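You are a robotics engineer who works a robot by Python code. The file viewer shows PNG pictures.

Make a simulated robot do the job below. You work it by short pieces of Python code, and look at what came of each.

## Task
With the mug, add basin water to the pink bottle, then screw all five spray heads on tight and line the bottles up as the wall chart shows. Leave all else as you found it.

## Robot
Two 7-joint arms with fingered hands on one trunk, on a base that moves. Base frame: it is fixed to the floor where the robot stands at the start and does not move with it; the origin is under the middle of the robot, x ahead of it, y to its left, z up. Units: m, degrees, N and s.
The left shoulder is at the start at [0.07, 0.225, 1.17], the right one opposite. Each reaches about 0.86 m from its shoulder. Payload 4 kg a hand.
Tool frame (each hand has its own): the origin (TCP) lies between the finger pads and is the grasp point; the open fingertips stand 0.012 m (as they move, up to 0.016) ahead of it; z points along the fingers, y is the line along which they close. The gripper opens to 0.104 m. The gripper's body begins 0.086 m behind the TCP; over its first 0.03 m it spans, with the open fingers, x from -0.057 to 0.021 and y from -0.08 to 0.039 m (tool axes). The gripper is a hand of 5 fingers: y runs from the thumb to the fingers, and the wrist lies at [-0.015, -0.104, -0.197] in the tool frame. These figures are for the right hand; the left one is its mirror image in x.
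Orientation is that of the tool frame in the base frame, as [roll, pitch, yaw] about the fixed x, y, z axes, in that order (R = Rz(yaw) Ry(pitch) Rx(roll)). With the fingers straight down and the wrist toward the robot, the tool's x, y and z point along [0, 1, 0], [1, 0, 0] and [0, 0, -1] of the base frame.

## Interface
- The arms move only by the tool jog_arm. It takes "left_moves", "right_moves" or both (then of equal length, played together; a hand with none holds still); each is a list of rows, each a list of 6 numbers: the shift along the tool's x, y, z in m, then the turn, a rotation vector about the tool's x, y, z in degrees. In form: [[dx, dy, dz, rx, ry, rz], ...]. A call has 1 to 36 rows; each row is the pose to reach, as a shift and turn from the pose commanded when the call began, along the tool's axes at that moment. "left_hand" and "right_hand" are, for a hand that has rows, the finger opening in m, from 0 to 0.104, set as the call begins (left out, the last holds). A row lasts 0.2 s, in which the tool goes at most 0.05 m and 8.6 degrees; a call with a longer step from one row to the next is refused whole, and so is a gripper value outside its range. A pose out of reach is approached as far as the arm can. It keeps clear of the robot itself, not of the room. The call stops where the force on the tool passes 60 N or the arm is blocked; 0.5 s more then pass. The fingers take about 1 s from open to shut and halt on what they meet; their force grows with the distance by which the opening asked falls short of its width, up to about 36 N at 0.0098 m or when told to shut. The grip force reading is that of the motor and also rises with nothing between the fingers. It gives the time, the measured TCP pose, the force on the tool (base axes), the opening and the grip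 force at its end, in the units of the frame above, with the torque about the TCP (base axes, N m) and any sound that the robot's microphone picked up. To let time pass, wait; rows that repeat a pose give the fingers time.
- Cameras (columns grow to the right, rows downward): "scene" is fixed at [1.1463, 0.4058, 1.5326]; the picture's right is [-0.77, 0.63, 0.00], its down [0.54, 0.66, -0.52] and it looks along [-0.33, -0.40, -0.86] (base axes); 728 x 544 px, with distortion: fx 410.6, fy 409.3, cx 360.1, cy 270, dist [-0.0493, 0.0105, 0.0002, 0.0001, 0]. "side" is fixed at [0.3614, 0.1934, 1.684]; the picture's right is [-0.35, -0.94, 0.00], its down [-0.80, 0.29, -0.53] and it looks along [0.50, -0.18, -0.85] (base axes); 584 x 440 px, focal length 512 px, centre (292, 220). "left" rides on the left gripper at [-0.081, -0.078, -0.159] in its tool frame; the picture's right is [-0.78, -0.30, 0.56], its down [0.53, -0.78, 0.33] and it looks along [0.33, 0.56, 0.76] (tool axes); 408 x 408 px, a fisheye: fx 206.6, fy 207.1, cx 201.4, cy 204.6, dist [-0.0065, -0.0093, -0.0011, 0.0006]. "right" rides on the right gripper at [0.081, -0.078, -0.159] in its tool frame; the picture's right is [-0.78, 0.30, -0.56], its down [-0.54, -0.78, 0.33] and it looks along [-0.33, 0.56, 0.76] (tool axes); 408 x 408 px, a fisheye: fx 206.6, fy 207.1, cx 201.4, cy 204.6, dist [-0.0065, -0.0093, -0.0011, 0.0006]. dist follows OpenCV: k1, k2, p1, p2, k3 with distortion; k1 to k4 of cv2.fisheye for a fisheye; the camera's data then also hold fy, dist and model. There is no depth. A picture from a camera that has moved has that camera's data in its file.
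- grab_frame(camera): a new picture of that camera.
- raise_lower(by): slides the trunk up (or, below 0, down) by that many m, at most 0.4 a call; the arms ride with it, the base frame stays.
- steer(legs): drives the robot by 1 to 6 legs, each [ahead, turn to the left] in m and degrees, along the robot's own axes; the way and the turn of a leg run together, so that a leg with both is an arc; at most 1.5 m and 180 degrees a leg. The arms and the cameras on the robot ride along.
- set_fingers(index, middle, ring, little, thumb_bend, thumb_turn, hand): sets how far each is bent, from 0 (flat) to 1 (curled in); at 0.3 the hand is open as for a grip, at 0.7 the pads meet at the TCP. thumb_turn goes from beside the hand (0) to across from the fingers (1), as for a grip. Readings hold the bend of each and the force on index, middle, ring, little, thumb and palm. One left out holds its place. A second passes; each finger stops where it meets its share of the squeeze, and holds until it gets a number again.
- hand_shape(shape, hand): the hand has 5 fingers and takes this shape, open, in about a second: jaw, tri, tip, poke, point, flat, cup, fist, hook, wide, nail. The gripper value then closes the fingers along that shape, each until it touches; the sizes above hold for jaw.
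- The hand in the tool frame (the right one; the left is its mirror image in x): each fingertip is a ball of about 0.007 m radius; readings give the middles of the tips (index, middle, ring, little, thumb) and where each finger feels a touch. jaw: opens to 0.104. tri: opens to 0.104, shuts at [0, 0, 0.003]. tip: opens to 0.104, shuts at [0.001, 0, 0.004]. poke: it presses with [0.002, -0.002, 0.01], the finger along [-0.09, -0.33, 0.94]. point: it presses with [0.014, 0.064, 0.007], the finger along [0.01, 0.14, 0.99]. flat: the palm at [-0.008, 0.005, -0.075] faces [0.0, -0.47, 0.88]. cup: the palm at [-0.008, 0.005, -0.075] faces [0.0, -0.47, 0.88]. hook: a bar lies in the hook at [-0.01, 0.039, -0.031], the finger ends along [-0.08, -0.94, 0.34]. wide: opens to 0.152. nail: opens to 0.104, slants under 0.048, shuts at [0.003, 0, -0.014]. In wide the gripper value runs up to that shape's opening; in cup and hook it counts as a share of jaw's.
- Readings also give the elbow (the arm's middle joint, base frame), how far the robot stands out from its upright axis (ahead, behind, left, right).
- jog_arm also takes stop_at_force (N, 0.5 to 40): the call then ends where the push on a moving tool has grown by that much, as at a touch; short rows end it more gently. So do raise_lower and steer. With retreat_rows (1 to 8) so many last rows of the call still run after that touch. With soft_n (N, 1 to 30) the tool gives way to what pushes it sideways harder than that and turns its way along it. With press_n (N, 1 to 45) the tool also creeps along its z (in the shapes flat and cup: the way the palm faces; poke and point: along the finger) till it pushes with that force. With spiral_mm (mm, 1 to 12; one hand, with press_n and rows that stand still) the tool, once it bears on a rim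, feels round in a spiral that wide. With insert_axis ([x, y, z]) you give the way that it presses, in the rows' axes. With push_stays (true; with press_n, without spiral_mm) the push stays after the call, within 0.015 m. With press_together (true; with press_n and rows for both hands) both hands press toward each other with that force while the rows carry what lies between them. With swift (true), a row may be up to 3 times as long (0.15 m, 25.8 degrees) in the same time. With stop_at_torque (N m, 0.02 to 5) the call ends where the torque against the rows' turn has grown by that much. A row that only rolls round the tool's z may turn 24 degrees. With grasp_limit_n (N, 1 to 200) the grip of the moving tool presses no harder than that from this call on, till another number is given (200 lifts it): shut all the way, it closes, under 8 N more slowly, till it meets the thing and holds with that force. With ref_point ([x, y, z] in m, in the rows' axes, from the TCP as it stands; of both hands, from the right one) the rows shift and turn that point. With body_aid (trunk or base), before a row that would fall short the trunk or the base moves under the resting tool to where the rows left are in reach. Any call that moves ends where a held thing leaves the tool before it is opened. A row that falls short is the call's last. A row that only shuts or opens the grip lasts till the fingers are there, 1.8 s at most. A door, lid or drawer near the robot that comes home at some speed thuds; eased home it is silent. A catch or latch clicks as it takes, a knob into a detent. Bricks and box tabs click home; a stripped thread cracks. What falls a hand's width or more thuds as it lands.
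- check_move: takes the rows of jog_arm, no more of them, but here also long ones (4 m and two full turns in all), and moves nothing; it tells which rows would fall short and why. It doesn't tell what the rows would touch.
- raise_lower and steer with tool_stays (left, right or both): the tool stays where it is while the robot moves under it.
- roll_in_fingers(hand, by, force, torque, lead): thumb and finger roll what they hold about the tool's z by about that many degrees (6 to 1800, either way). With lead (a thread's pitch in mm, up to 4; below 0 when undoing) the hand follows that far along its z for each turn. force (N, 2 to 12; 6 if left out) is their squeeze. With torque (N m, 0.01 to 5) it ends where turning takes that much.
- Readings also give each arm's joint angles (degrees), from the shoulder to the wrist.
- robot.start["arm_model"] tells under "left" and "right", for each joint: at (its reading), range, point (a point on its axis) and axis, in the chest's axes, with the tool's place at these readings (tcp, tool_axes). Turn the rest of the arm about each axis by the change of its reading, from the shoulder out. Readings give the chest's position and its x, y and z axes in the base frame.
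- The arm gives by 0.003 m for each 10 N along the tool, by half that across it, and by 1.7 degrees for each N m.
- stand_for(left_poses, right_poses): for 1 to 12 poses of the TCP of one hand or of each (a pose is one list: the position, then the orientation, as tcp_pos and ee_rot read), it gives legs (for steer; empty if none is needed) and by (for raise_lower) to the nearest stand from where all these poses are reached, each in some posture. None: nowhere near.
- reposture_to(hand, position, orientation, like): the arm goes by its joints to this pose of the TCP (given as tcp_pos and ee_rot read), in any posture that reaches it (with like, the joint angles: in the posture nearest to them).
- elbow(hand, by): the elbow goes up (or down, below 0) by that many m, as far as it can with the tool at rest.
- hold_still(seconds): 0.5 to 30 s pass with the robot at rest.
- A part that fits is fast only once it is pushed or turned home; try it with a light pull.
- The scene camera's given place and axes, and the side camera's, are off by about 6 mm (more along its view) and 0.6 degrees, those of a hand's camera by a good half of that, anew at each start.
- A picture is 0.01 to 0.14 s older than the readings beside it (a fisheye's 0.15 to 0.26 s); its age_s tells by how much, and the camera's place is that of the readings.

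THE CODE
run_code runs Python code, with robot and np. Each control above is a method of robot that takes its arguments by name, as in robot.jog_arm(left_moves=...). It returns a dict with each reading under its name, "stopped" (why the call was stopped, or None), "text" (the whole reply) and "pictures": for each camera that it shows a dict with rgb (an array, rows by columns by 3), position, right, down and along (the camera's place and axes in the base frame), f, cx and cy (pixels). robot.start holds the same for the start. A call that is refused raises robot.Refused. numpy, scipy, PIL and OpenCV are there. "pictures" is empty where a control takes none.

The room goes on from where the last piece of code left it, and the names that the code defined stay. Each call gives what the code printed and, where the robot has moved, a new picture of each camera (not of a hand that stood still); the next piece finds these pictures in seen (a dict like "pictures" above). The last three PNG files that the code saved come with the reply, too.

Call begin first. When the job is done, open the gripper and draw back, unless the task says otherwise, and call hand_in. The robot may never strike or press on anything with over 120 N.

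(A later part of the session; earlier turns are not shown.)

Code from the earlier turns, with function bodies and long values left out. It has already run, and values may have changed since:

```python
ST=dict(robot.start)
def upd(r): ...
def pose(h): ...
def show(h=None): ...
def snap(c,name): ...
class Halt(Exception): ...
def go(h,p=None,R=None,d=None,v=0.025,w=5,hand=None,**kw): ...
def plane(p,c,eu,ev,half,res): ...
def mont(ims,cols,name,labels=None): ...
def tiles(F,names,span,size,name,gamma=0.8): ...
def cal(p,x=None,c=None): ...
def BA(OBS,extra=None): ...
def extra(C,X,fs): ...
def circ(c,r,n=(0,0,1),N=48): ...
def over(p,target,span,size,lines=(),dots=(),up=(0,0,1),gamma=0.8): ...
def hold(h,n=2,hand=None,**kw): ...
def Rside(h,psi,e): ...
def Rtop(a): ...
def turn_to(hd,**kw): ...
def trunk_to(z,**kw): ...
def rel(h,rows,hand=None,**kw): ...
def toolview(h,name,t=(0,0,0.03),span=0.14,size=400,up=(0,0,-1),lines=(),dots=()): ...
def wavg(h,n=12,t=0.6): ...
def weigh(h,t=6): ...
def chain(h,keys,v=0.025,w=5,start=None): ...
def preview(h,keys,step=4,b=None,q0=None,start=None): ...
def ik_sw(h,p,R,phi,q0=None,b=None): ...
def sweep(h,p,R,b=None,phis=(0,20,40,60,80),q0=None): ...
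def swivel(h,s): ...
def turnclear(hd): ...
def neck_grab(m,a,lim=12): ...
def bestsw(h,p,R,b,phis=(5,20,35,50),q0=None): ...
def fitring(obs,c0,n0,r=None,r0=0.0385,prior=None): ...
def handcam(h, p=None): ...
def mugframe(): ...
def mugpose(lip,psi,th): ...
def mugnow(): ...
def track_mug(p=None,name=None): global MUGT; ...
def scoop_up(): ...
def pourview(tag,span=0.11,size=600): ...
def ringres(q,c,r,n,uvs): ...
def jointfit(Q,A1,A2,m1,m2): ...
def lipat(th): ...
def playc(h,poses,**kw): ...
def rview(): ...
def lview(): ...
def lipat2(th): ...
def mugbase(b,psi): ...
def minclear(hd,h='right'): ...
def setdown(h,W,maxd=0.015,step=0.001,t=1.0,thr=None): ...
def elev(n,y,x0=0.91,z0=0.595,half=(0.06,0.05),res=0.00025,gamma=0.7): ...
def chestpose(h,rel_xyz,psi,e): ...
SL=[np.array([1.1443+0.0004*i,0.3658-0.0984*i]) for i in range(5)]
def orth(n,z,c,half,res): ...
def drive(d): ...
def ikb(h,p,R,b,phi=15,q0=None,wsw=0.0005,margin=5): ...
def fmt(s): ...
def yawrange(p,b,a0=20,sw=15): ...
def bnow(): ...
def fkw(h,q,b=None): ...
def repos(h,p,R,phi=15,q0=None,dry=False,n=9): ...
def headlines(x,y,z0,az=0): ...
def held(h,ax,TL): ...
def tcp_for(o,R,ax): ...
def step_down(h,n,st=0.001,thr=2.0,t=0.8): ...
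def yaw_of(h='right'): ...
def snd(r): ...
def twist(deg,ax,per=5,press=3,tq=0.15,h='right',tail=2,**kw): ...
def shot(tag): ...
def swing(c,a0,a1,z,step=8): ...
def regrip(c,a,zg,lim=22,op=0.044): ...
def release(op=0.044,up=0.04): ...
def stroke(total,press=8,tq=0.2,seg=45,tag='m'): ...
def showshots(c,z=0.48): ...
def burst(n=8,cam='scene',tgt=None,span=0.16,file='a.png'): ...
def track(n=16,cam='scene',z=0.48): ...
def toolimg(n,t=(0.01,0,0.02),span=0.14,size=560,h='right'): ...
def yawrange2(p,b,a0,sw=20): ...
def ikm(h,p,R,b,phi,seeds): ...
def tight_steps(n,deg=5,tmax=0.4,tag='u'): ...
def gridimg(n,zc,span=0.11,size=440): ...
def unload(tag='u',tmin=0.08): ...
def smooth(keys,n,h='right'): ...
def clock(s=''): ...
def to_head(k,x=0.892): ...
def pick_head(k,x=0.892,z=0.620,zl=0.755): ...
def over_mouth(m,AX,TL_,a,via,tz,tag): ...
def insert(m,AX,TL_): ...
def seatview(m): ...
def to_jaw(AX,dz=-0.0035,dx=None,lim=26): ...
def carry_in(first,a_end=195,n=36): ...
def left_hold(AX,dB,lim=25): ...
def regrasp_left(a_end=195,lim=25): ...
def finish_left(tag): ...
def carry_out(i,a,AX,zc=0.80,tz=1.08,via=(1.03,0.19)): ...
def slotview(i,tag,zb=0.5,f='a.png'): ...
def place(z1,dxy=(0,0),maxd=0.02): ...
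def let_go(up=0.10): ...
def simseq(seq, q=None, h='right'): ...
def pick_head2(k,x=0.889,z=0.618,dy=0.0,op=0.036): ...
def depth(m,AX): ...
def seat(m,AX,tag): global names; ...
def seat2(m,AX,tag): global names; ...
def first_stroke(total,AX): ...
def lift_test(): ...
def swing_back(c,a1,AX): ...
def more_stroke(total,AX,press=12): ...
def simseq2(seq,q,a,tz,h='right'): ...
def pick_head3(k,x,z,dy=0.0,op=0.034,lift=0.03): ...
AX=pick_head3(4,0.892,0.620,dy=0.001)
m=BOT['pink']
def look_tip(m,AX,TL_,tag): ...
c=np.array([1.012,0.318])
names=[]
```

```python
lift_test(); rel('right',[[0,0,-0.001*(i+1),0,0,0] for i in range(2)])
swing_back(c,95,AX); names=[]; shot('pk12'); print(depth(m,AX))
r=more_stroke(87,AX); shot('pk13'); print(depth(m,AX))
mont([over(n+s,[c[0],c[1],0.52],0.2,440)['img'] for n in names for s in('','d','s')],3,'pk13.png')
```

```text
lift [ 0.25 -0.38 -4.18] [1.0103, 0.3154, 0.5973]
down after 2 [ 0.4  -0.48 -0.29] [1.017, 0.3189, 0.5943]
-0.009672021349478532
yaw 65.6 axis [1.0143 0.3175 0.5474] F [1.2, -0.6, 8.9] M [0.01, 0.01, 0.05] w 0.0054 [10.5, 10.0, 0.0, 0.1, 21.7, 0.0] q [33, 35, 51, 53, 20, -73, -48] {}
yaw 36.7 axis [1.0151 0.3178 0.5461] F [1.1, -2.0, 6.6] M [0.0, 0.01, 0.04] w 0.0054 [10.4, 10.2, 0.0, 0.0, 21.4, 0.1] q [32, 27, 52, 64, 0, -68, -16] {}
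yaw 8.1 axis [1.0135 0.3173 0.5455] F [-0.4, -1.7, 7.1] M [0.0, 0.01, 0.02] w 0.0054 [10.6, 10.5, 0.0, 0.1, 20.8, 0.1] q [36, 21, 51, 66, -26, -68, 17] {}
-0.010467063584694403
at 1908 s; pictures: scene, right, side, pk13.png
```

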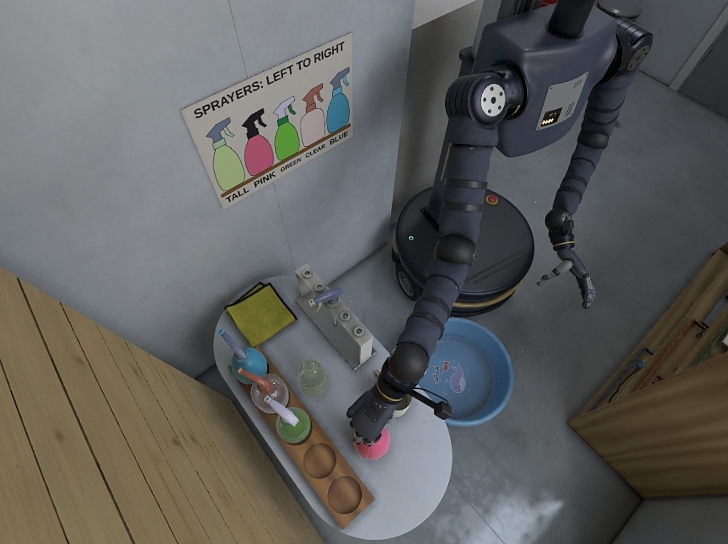

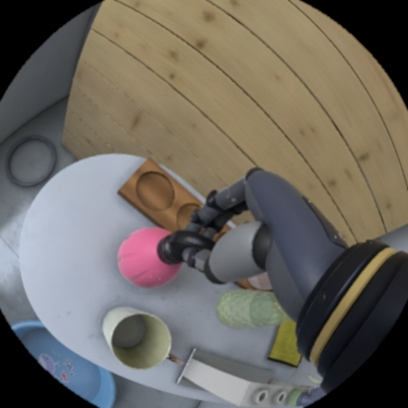

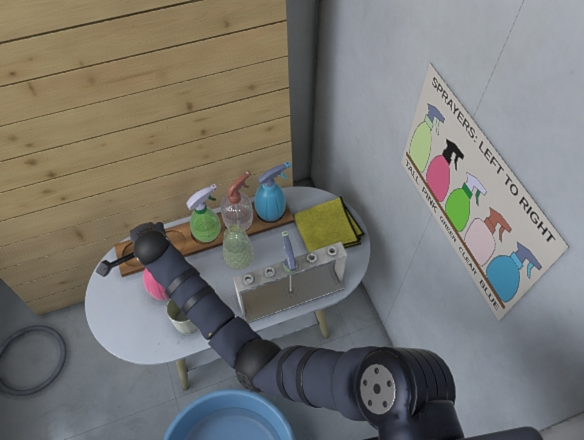

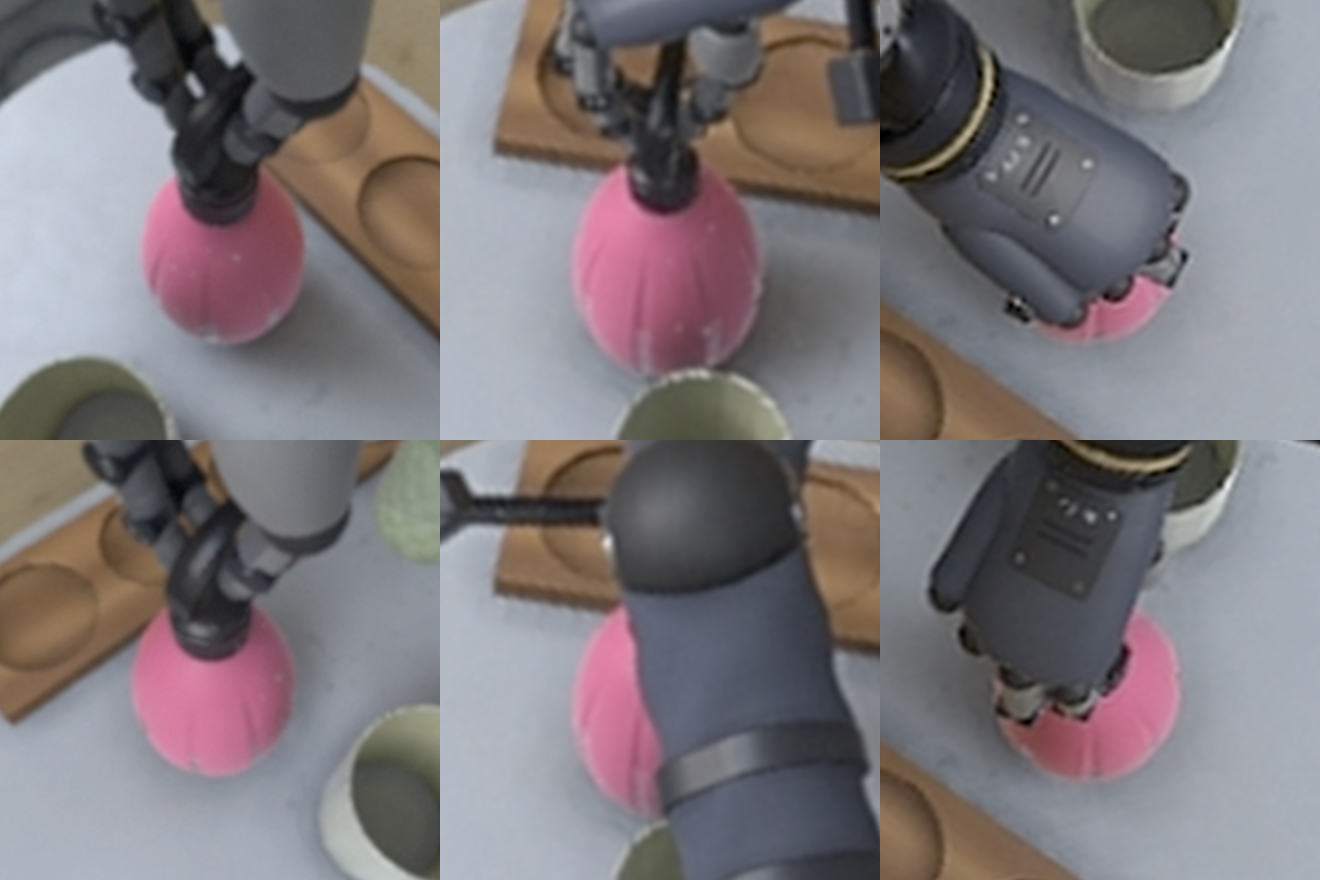

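```python
AX0=AX.copy()
rel('right',[[0,0,-0.0008*(i+1),0,0,0] for i in range(3)]); print(weigh('right',0.5),depth(m,AX))
AX=to_jaw(AX,dz=-0.0025); print(AX)
names=[]; shot('pk14'); ZT=pose('right')[0][2]
lift_test(); shot('pk15')
mont([over(n+s,[c[0],c[1],0.55],0.2,440)['img'] for n in names for s in('','d','s')],3,'pk15.png')
```

```text
[ 0.07 -1.    5.63] -0.010372021349478566
grip 0.0073 [12.6, 10.1, 2.7, 0.1, 23.2, 0.0] [[0.0068, 0.0068, 0.0032], [-0.0075, 0.0093, 0.0114], [-0.0271, 0.0016, 0.0006], None, [0.0011, -0.0086, 0.0038]] [1.014, 0.3182, 0.5873] [1.3, -1.1, 2.1]
[ 0.     -0.001   0.0455]
lift [ 0.37 -0.02 -3.9 ] [1.0148, 0.3192, 0.5965]
at 1927 s; pictures: scene, right, side, pk15.png
```

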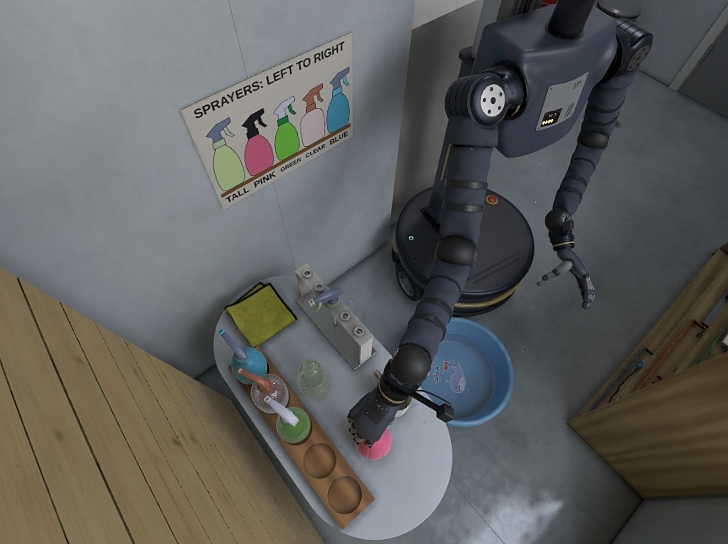

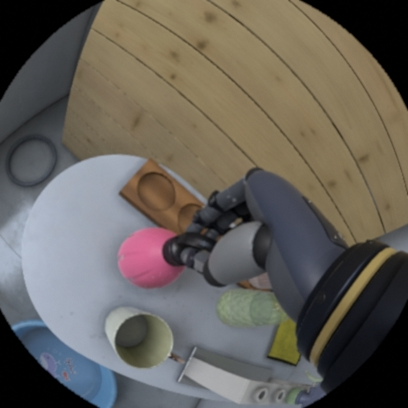

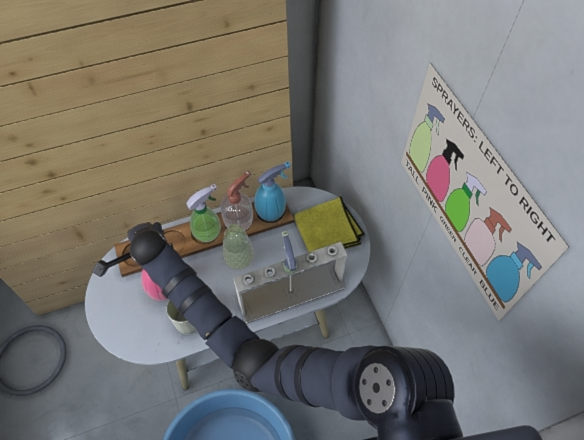

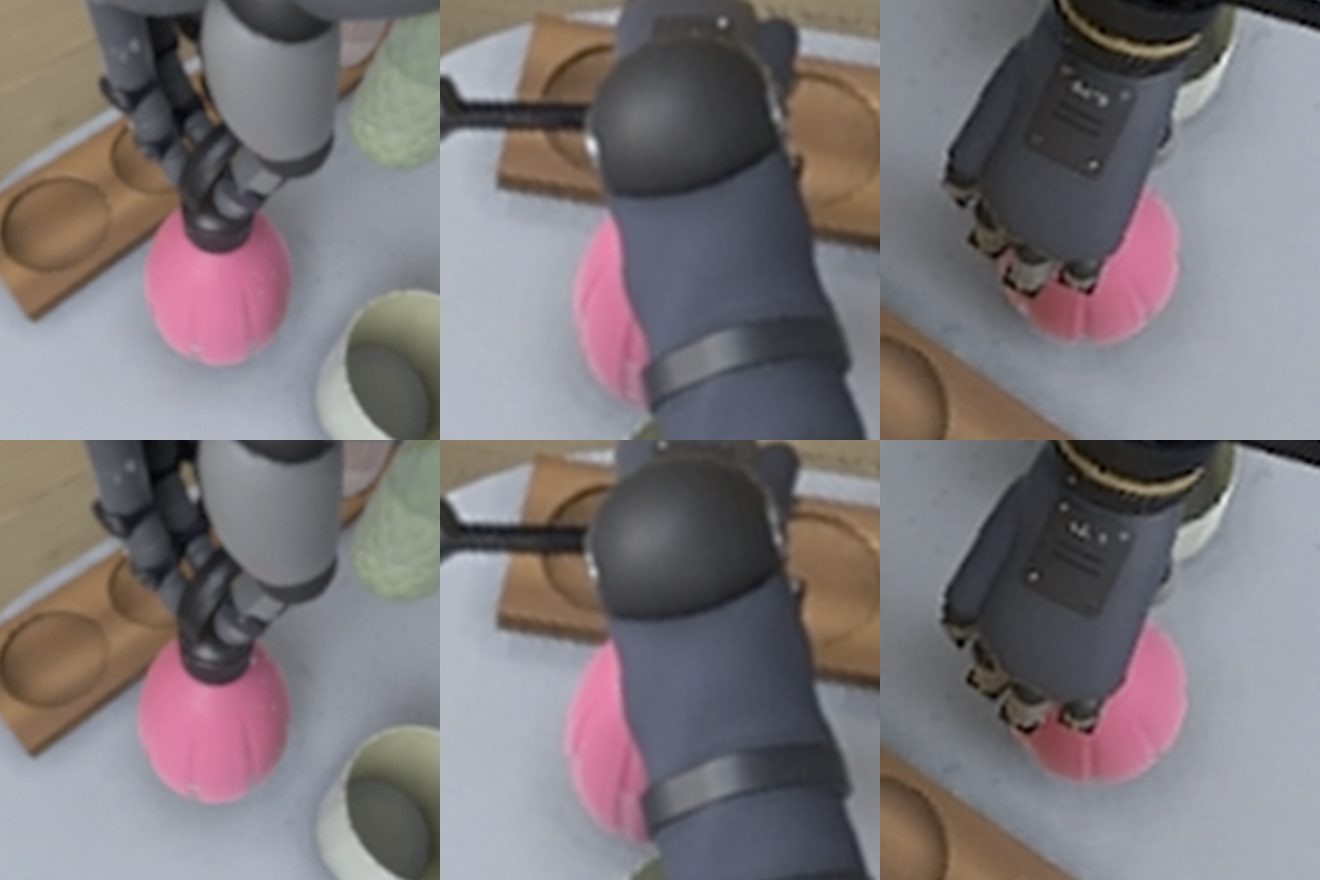

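```python
AX=np.array([0,-0.001,0.042])
carry_in([([0.80,0.41,0.80],Rtop(45))],n=48); print(weigh('right',0.5),ST['right_finger forces'],ST['right_gripper_width'])
snap('left','pk16'); snap('right','pk16r'); snap('scene','pk16s')
pr,Rr=pose('right'); cB=pr+Rr@np.array([AX[0],AX[1],0.122]); L=[circ(cB,0.045),[cB,cB+[0,0,0.12]]]
mont([over(n,cB+[0,0,0.03],0.26,520,L)['img'] for n in('pk16','pk16r','pk16s')],3,'pk16.png')
```

```text
[-0.14 -0.27 -4.08] [10.2, 8.2, 4.0, 0.0, 21.5, 0.0] 0.0067
at 1946 s; pictures: scene, right, left, side, pk16.png
```

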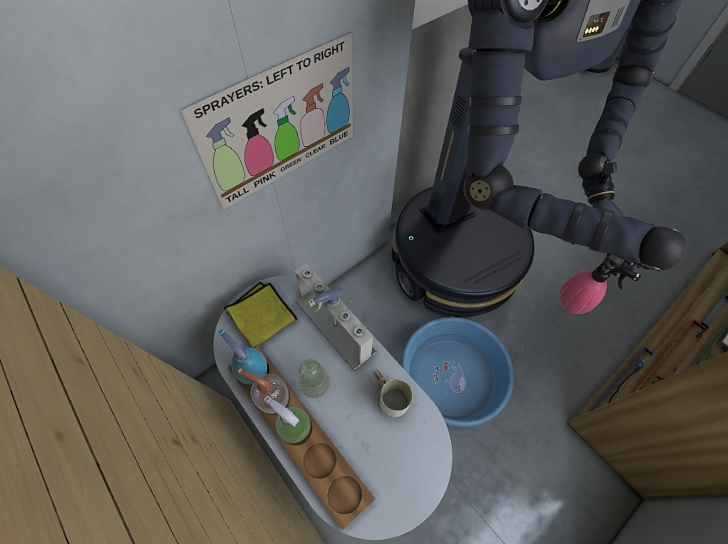

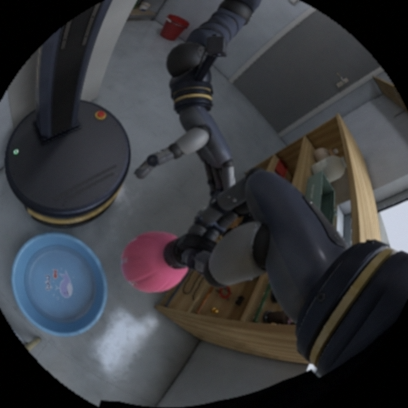

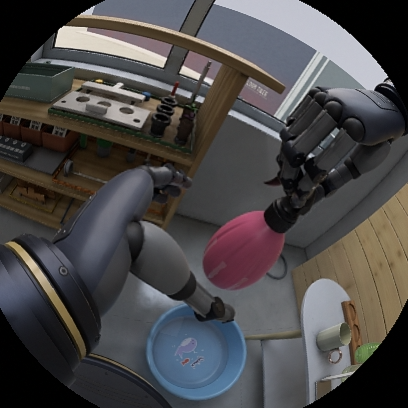

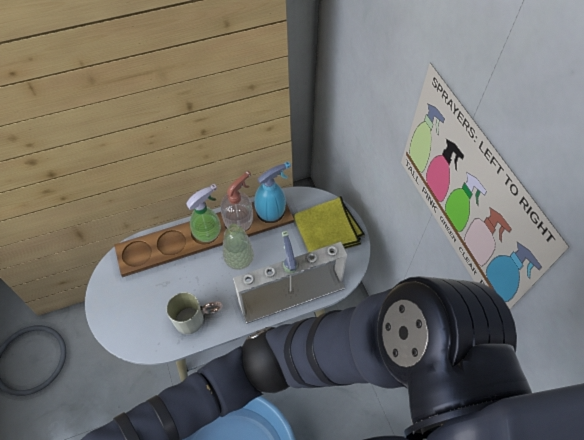

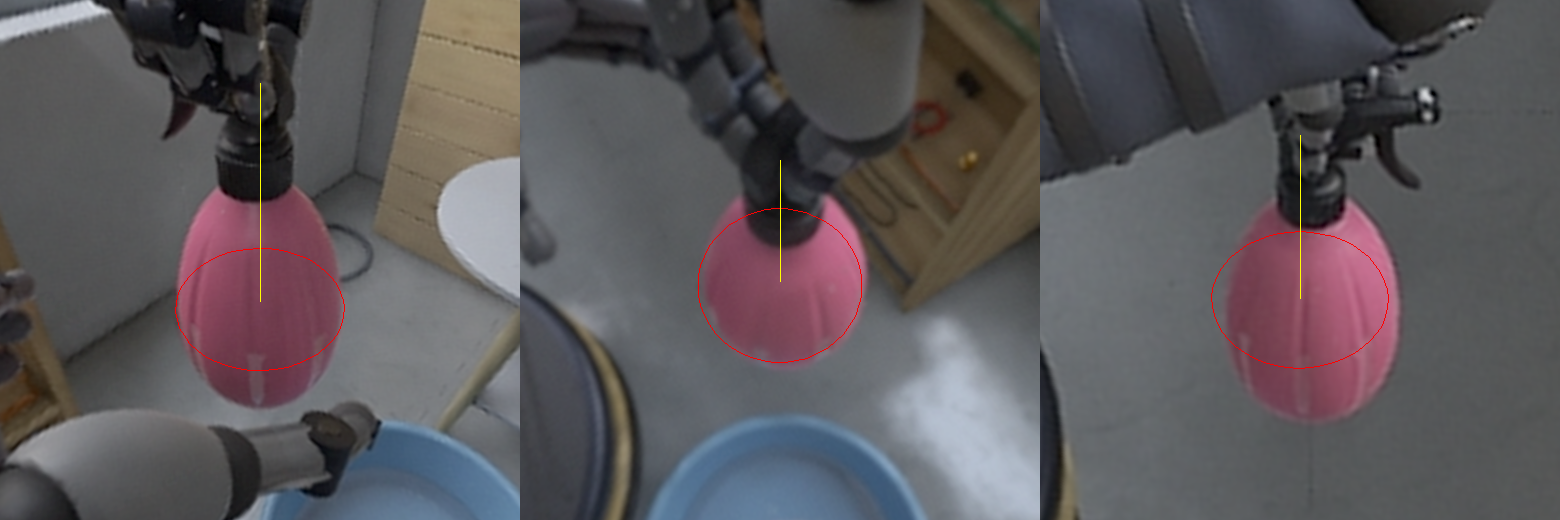

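```python
left_hold(AX,0.120); TL=[]
snap('left','pk17')
r=twist(105,AX,per=3,press=None,tq=0.3,tail=0); snap('left','pk18'); snap('scene','pk18s'); print(ST['left_gripper_width'],ST['left_finger forces'])
mont([gridimg('pk17',0.70,0.2),gridimg('pk18',0.70,0.2),gridimg('pk18s',0.70,0.2)],3,'pk18.png')
```

```text
left 0.0853 [13.0, 8.9, 3.4, 0.0, 24.4, 0.0] [[-0.0062, 0.039, -0.0177], [0.0113, 0.0398, 0.0048], [0.0261, 0.0393, 0.0008], None, [-0.0002, -0.0454, 0.0043]] [-0.08, -0.34, -0.41] [0.42, 0.41, -3.59]
STOPPED stopped in row 21 (right hand): the torque grew by the amount asked; the commanded pose is now the measured one
yaw 134.7 axis [0.4231 0.4028 0.7353] F [0.1, 0.5, -4.8] M [-0.01, -0.03, 0.21] w 0.0058 [6.9, 9.3, 5.4, 2.0, 22.2, 0.0] q [9, 13, -16, 108, 36, -82, -31] {}
0.0866 [14.4, 7.7, 2.5, 0.0, 24.2, 0.0]
at 1962 s; pictures: scene, right, left, side, pk18.png
```

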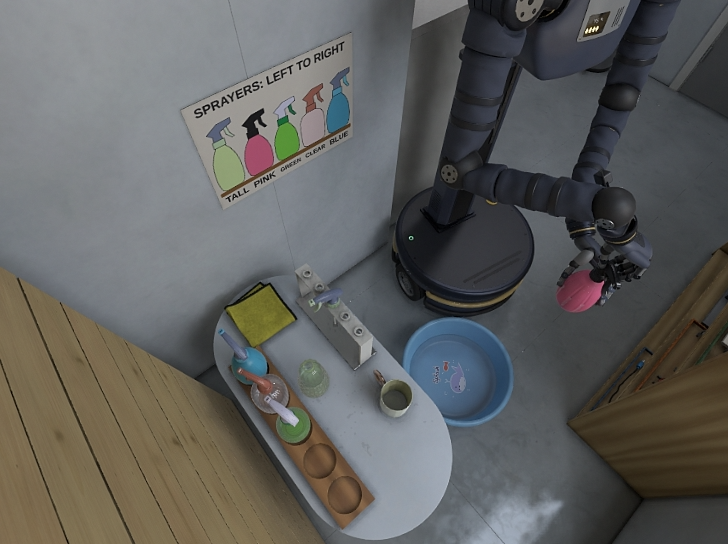

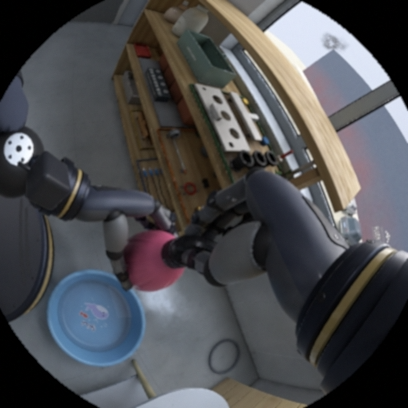

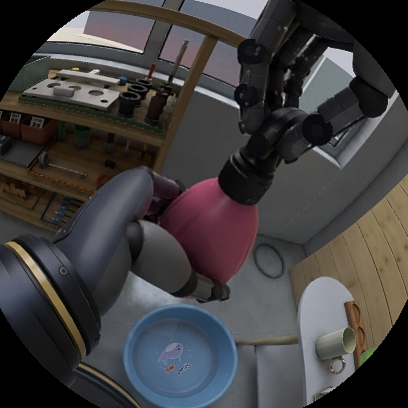

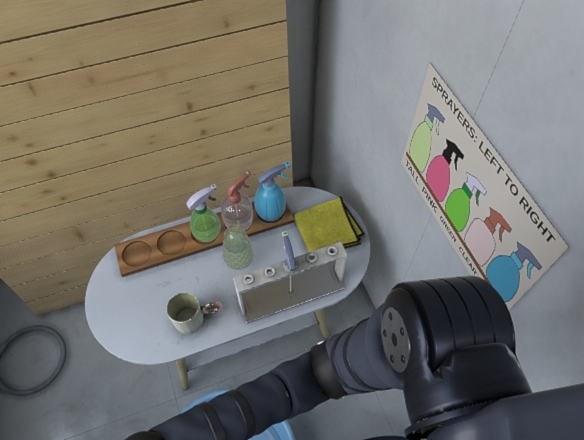

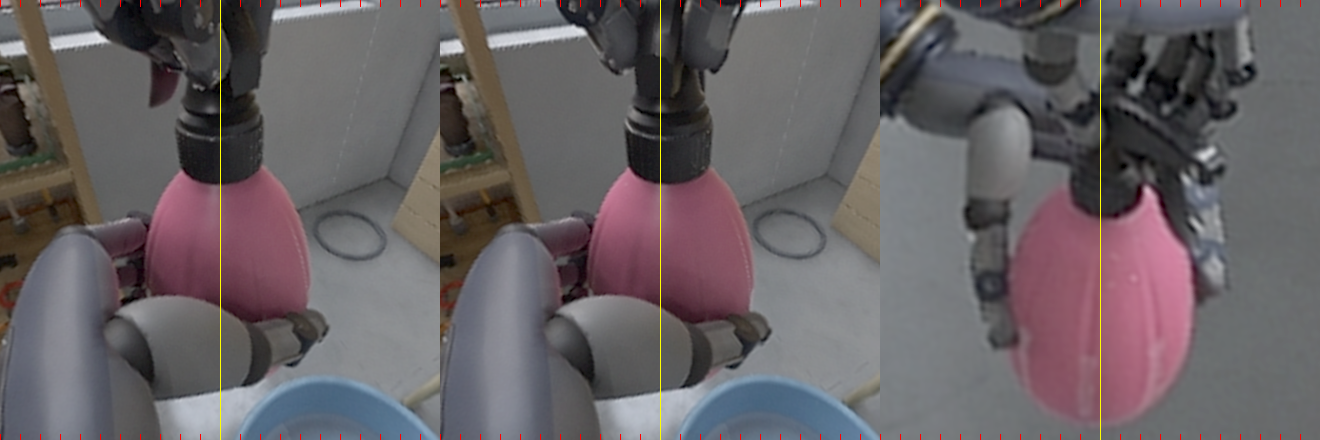

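```python
hold('right',2,0.0,grasp_limit_n=36); hold('left',2,0.0,grasp_limit_n=36)
tight_steps(20,deg=3,tmax=0.95,tag='pu')
idx=np.unique(np.linspace(0,len(TL)-1,8).round().astype(int))
mont([gridimg(TL[i][3],0.735) for i in idx],4,'pk19.png',labels=['%.0f %.2f'%(TL[i][0],(TL[i][1]-TL[i][2])/2) for i in idx])
```

```text
yaw 131.7 Mz R 0.35 L -0.36 FR [-0.4, 0.4, -3.5] wR 0.0026 [13.2, 13.7, 7.6, 1.6, 33.5] wL 0.0855 [18.8, 11.2, 4.6, 0.1, 34.9] {}
yaw 128.7 Mz R 0.36 L -0.36 FR [-0.8, 0.9, -3.9] wR 0.0036 [17.2, 16.3, 6.9, 2.1, 35.4] wL 0.0855 [18.3, 11.2, 5.1, 0.0, 35.1] {}
yaw 125.5 Mz R 0.48 L -0.42 FR [-1.8, 0.9, -4.0] wR 0.0036 [15.2, 15.7, 8.1, 3.1, 35.8] wL 0.0848 [16.8, 11.4, 5.4, 0.0, 34.3] {}
yaw 123.0 Mz R 0.47 L -0.48 FR [-2.0, 0.9, -3.4] wR 0.0035 [14.9, 14.8, 8.6, 4.0, 36.7] wL 0.0848 [16.7, 11.6, 5.6, 0.1, 34.3] {}
yaw 119.8 Mz R 0.53 L -0.49 FR [-0.5, 0.8, -2.0] wR 0.003 [12.4, 12.0, 8.2, 4.7, 36.6] wL 0.0848 [16.8, 11.7, 5.8, 0.1, 34.2] {}
yaw 116.8 Mz R 0.52 L -0.51 FR [-2.0, 0.9, -2.5] wR 0.0025 [7.6, 16.5, 7.0, 7.8, 36.3] wL 0.0849 [15.4, 11.8, 5.8, 0.0, 33.9] {}
yaw 113.8 Mz R 0.51 L -0.54 FR [-1.6, 1.2, -2.8] wR 0.0018 [11.2, 14.9, 6.1, 6.1, 36.1] wL 0.085 [15.6, 11.6, 5.1, 0.0, 33.6] {}
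yaw 111.1 Mz R 0.59 L -0.64 FR [-1.7, 0.8, -1.6] wR 0.0023 [9.8, 12.1, 6.3, 8.7, 35.3] wL 0.0851 [15.4, 11.6, 5.4, 0.0, 33.9] {}
yaw 108.3 Mz R 0.68 L -0.69 FR [-2.9, 0.7, -1.5] wR 0.0025 [9.1, 14.3, 6.4, 9.3, 38.4] wL 0.0851 [15.3, 11.6, 5.2, 0.0, 33.9] {}
yaw 105.2 Mz R 0.81 L -0.78 FR [-1.5, 0.6, -1.3] wR 0.0025 [9.1, 12.9, 8.4, 9.8, 38.6] wL 0.0851 [15.0, 12.1, 5.7, 0.0, 33.6] {}
yaw 102.6 Mz R 1.01 L -0.99 FR [-1.8, 1.3, -2.1] wR 0.0025 [8.4, 12.9, 9.0, 11.3, 40.7] wL 0.0853 [14.9, 11.8, 5.6, 0.1, 33.4] {}
at 1981 s; pictures: scene, right, side, pk19.png
```

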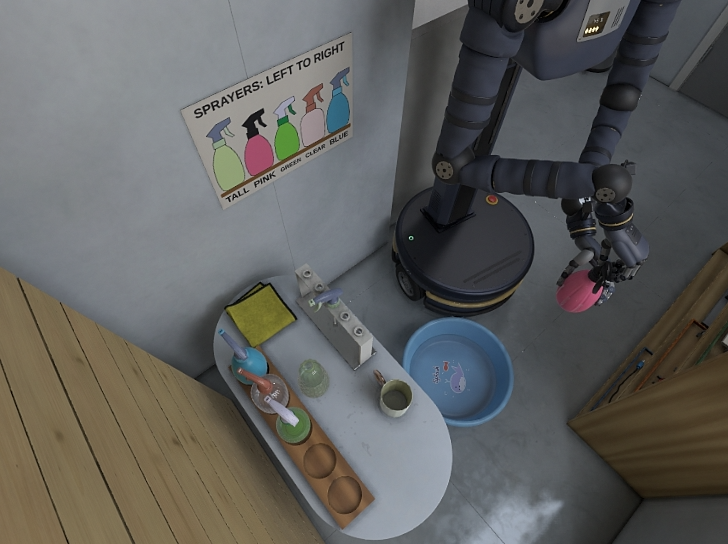

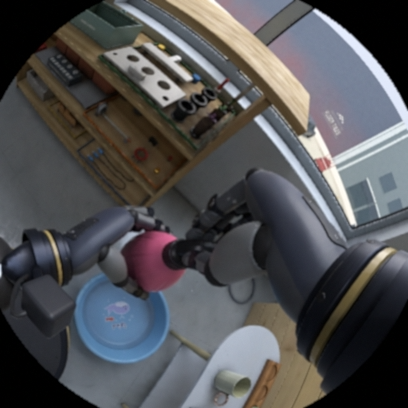

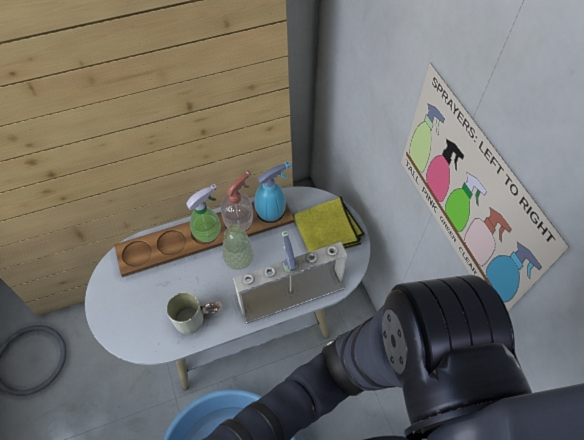

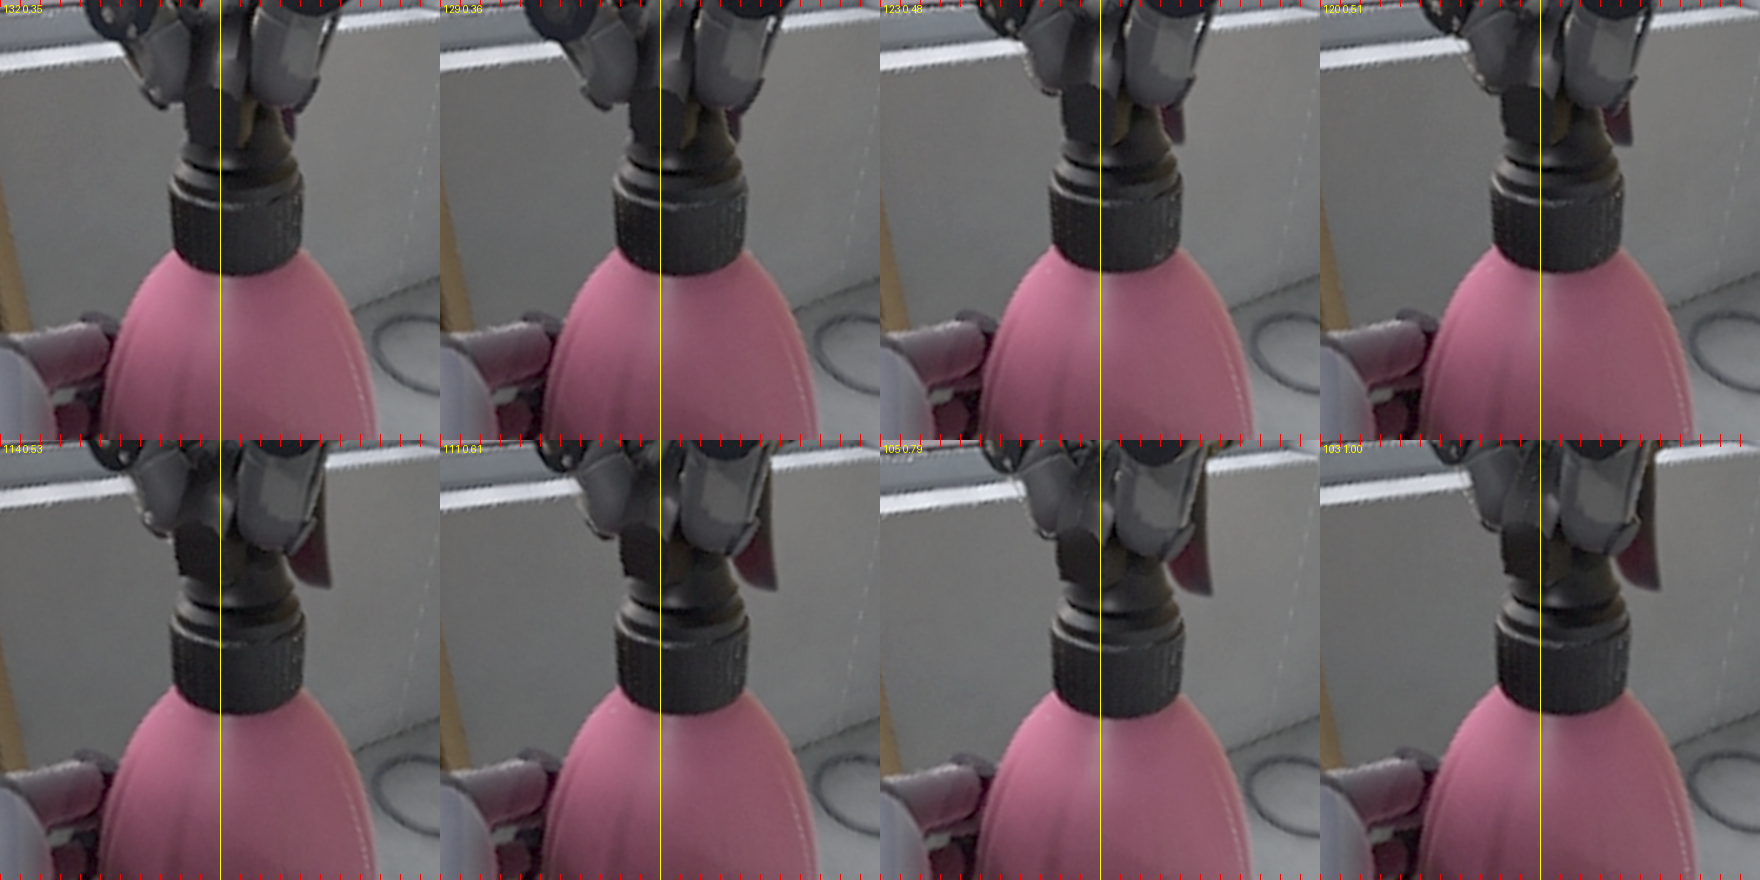

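```python
finish_left('pu')
b=list(bnow()); print(b)
for i in (1,0):
  for tz in (1.10,1.08,1.05,1.02,1.0):
    bb=list(b); bb[-1]=tz
    print(i,tz,[ (a,fmt(ikb('right',[SL[i][0],SL[i][1],0.79],Rtop(a),bb,15,q0=[30,30,50,40,0,-70,0]))) for a in (22,)])
```

```text
yaw 116.1 axis [0.4224 0.4033 0.7351] F [-2.2, 3.4, -2.6] M [-0.14, -0.09, 0.77] w 0.0015 [12.2, 11.6, 4.0, 9.8, 35.0, 0.0] q [8, 19, -25, 113, 25, -75, -4] {}
yaw 117.9 Mz R 0.68 L -0.62 FR [-1.4, 1.9, -1.5] wR 0.0021 [13.6, 12.5, 4.0, 8.0, 35.5] wL 0.085 [14.2, 12.2, 5.4, 0.1, 33.8] {}
yaw 122.7 Mz R 0.46 L -0.45 FR [-1.5, 0.8, -3.5] wR 0.0019 [15.3, 12.3, 2.9, 5.4, 34.1] wL 0.085 [13.6, 12.5, 5.1, 0.1, 32.9] {}
yaw 127.4 Mz R 0.18 L -0.17 FR [-1.5, 2.5, -0.9] wR 0.0022 [13.3, 22.5, 1.9, 3.0, 34.3] wL 0.0844 [13.2, 12.4, 5.1, 0.0, 32.6] {}
yaw 129.4 Mz R -0.02 L 0.02 FR [-1.6, 2.1, -2.7] wR 0.0018 [19.9, 12.2, 1.6, 2.2, 35.4] wL 0.0844 [13.5, 12.6, 5.6, 0.1, 32.9] {}
hangs [-0.22 -0.09 -3.77] [11.6, 14.2, 2.4, 1.2, 29.5, 0.1]
[0.238, -0.034, 79.8, 1.1905]
1 1.1 [(22, 'err 0.0000 q [47, 55, 21, 27, 13, -56, 3] sw 14 el [0.77, 0.09, 0.99] wall 0.41')]
1 1.08 [(22, 'err 0.0000 q [47, 56, 21, 30, 13, -60, 3] sw 14 el [0.77, 0.09, 0.97] wall 0.41')]
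1 1.05 [(22, 'err 0.0000 q [49, 57, 20, 33, 13, -64, 3] sw 14 el [0.77, 0.09, 0.95] wall 0.41')]
1 1.02 [(22, 'err 0.0000 q [52, 58, 18, 35, 13, -67, 4] sw 14 el [0.78, 0.09, 0.93] wall 0.41')]
1 1.0 [(22, 'err 0.0000 q [54, 59, 16, 36, 13, -70, 4] sw 14 el [0.78, 0.09, 0.92] wall 0.41')]
0 1.1 [(22, 'err 0.0234 q [69, 52, -40, 7, 46, -41, 15] sw 14 el [0.76, 0.15, 1.04] wall 0.47')]
0 1.08 [(22, 'err 0.0208 q [71, 52, -31, 7, 36, -44, 13] sw 14 el [0.76, 0.15, 1.03] wall 0.47')]
0 1.05 [(22, 'err 0.0179 q [75, 51, -9, 7, 14, -48, 11] sw 12 el [0.76, 0.15, 1.01] wall 0.47')]
0 1.02 [(22, 'err 0.0160 q [79, 52, -19, 7, 21, -50, 11] sw 14 el [0.76, 0.15, 1.0] wall 0.47')]
0 1.0 [(22, 'err 0.0154 q [82, 53, -22, 7, 22, -52, 11] sw 14 el [0.76, 0.15, 0.99] wall 0.47')]
at 1995 s; pictures: scene, right, left, side
```

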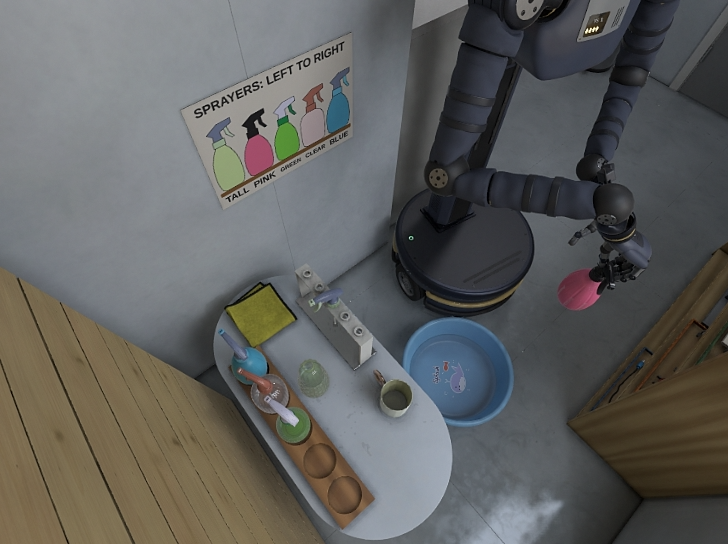

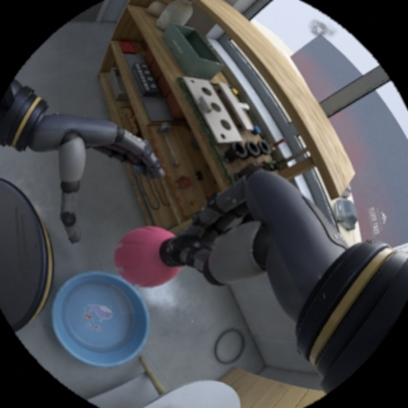

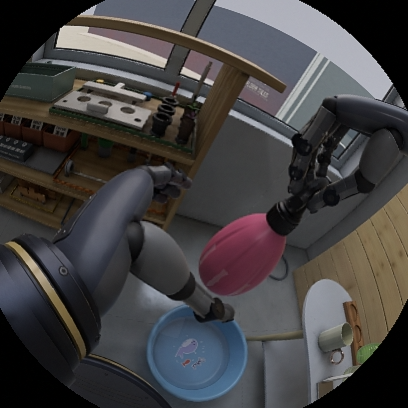

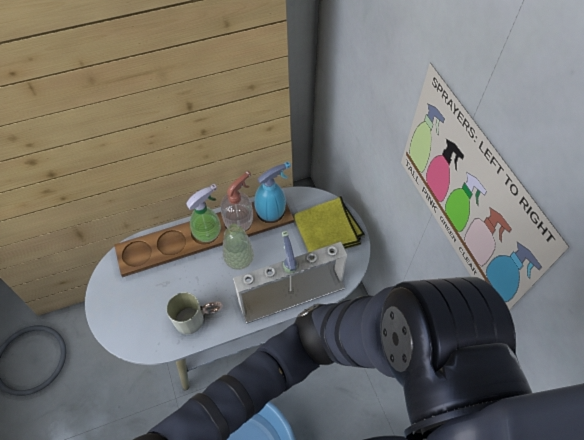

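```python
tg,R=carry_out(1,22,AX,zc=0.79,tz=1.08,via=(1.04,0.25)); show('right')
r=upd(robot.raise_lower(by=-0.10)); print(r['stopped']); show('right')
slotview(1,'pk20',zb=pose('right')[0][2]-0.122,f='pk20.png')
```

```text
right pos [1.1454, 0.2666, 0.7885] rot [-179.6, -0.1, 112.1] F [-0.6, -0.4, -4.7] M [0.0, -0.03, 0.0] w 0.0039 gf 27.1 
   q [47.6, 57.9, 11.7, 27.9, 21.2, -57.8, 5.2] elbow [0.7734, 0.0833, 0.9813] ff [9.6, 13.5, 4.0, 0.3, 27.2, 0.0]
t 2010.8 base [0.2389, -0.033, 79.8] chest [0.2392, -0.0348, 1.0836] out [0.498, 0.27, 0.396, 0.898] stopped None
None
right pos [1.1463, 0.266, 0.6895] rot [-179.9, -0.1, 112.0] F [-0.2, 0.2, -3.9] M [-0.06, -0.02, -0.03] w 0.0036 gf 27.5 
   q [47.4, 58.0, 11.7, 28.6, 21.2, -58.2, 5.5] elbow [0.7728, 0.0794, 0.8781] ff [10.0, 12.3, 2.9, 1.3, 26.3, 0.0]
t 2012.7 base [0.2389, -0.033, 79.8] chest [0.2391, -0.0359, 0.9808] out [0.497, 0.27, 0.396, 0.897] stopped None
at 2013 s; pictures: scene, right, left, side, pk20.png
```

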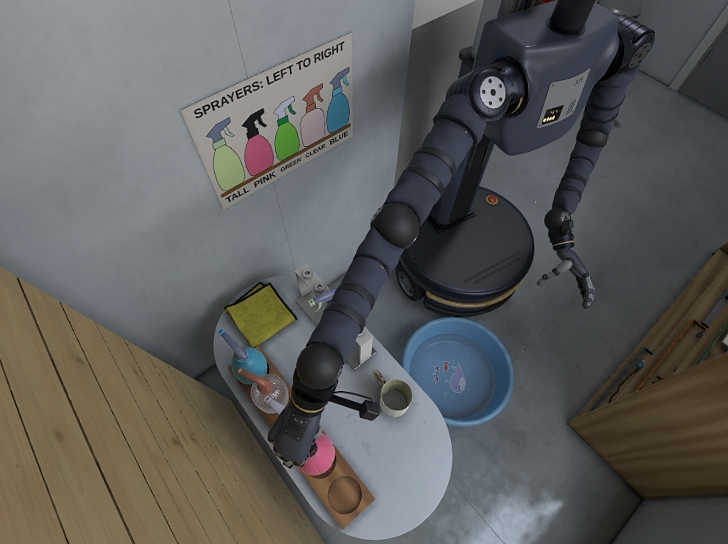

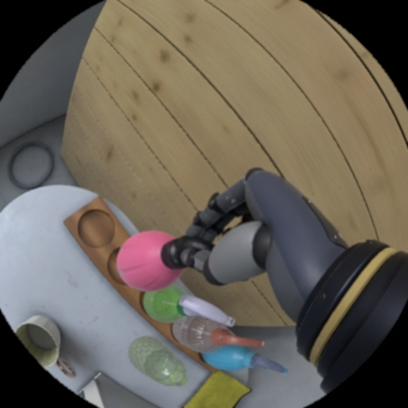

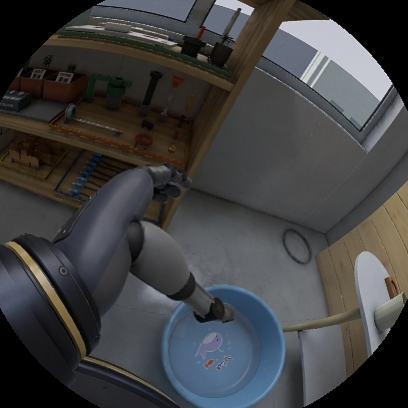

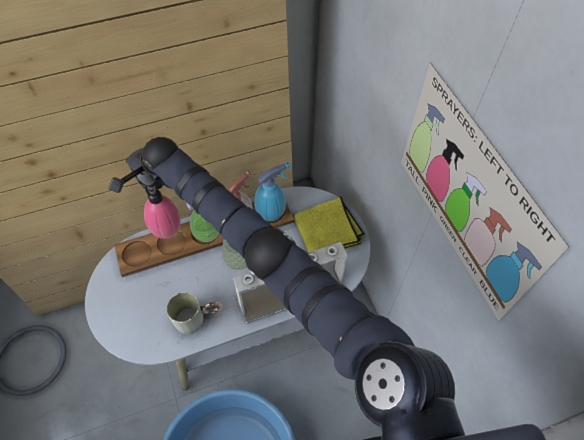

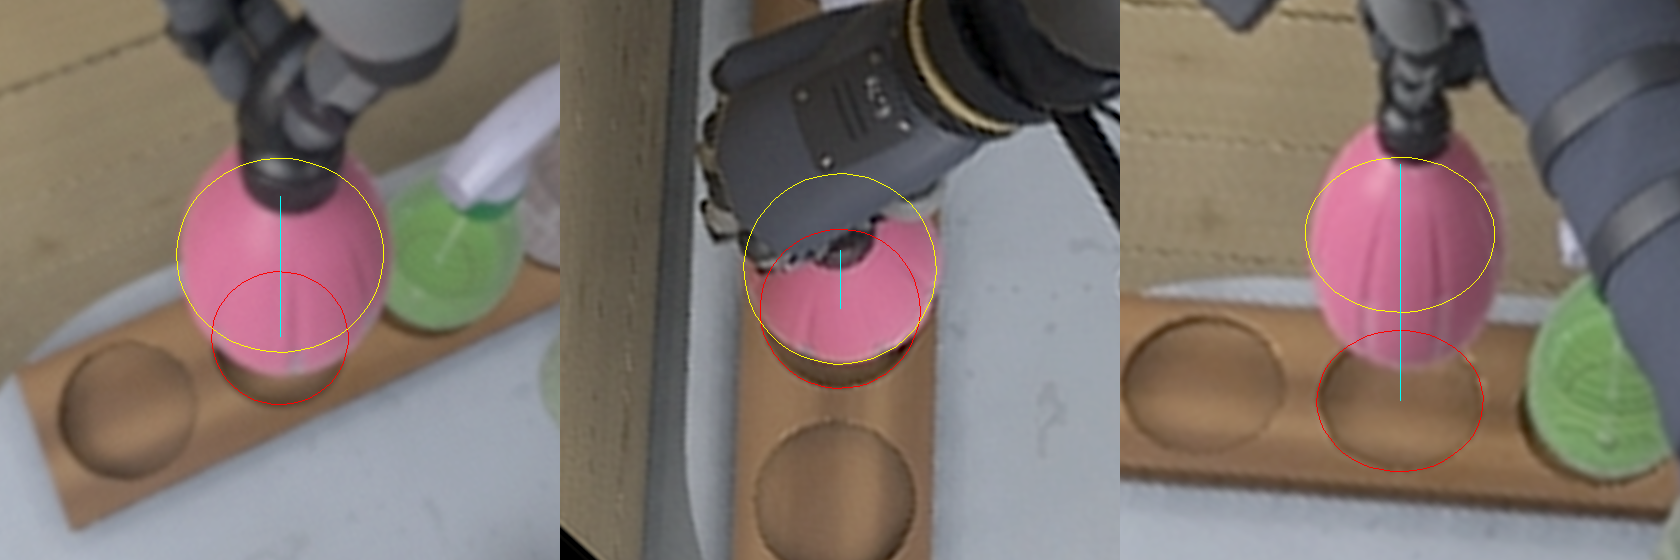

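```python
go('right',d=[-0.001,0.004,0],v=0.002)
r=upd(robot.raise_lower(by=-0.05)); 
r=upd(robot.raise_lower(by=-(pose('right')[0][2]-0.608),stop_at_force=2.5)); print(r['stopped']); show('right')
slotview(1,'pk21',zb=pose('right')[0][2]-0.122,f='pk21.png')
```

```text
the force on the tool changed by as much as was asked; the commanded pose is now the measured one
right pos [1.1457, 0.2718, 0.6092] rot [-179.8, -0.3, 112.0] F [0.4, 0.6, -2.9] M [0.02, -0.04, 0.01] w 0.0 gf 26.8 
   q [48.6, 57.6, 11.3, 27.8, 20.6, -57.9, 5.6] elbow [0.7726, 0.0836, 0.8023] ff [8.0, 19.4, 1.1, 0.0, 22.7, 0.1]
t 2021.2 base [0.2389, -0.033, 79.8] chest [0.2372, -0.0351, 0.9003] out [0.502, 0.27, 0.396, 0.892] stopped the force on the tool changed by as much as was asked; the commanded pose is now the measured one
at 2021 s; pictures: scene, right, left, side, pk21.png
```

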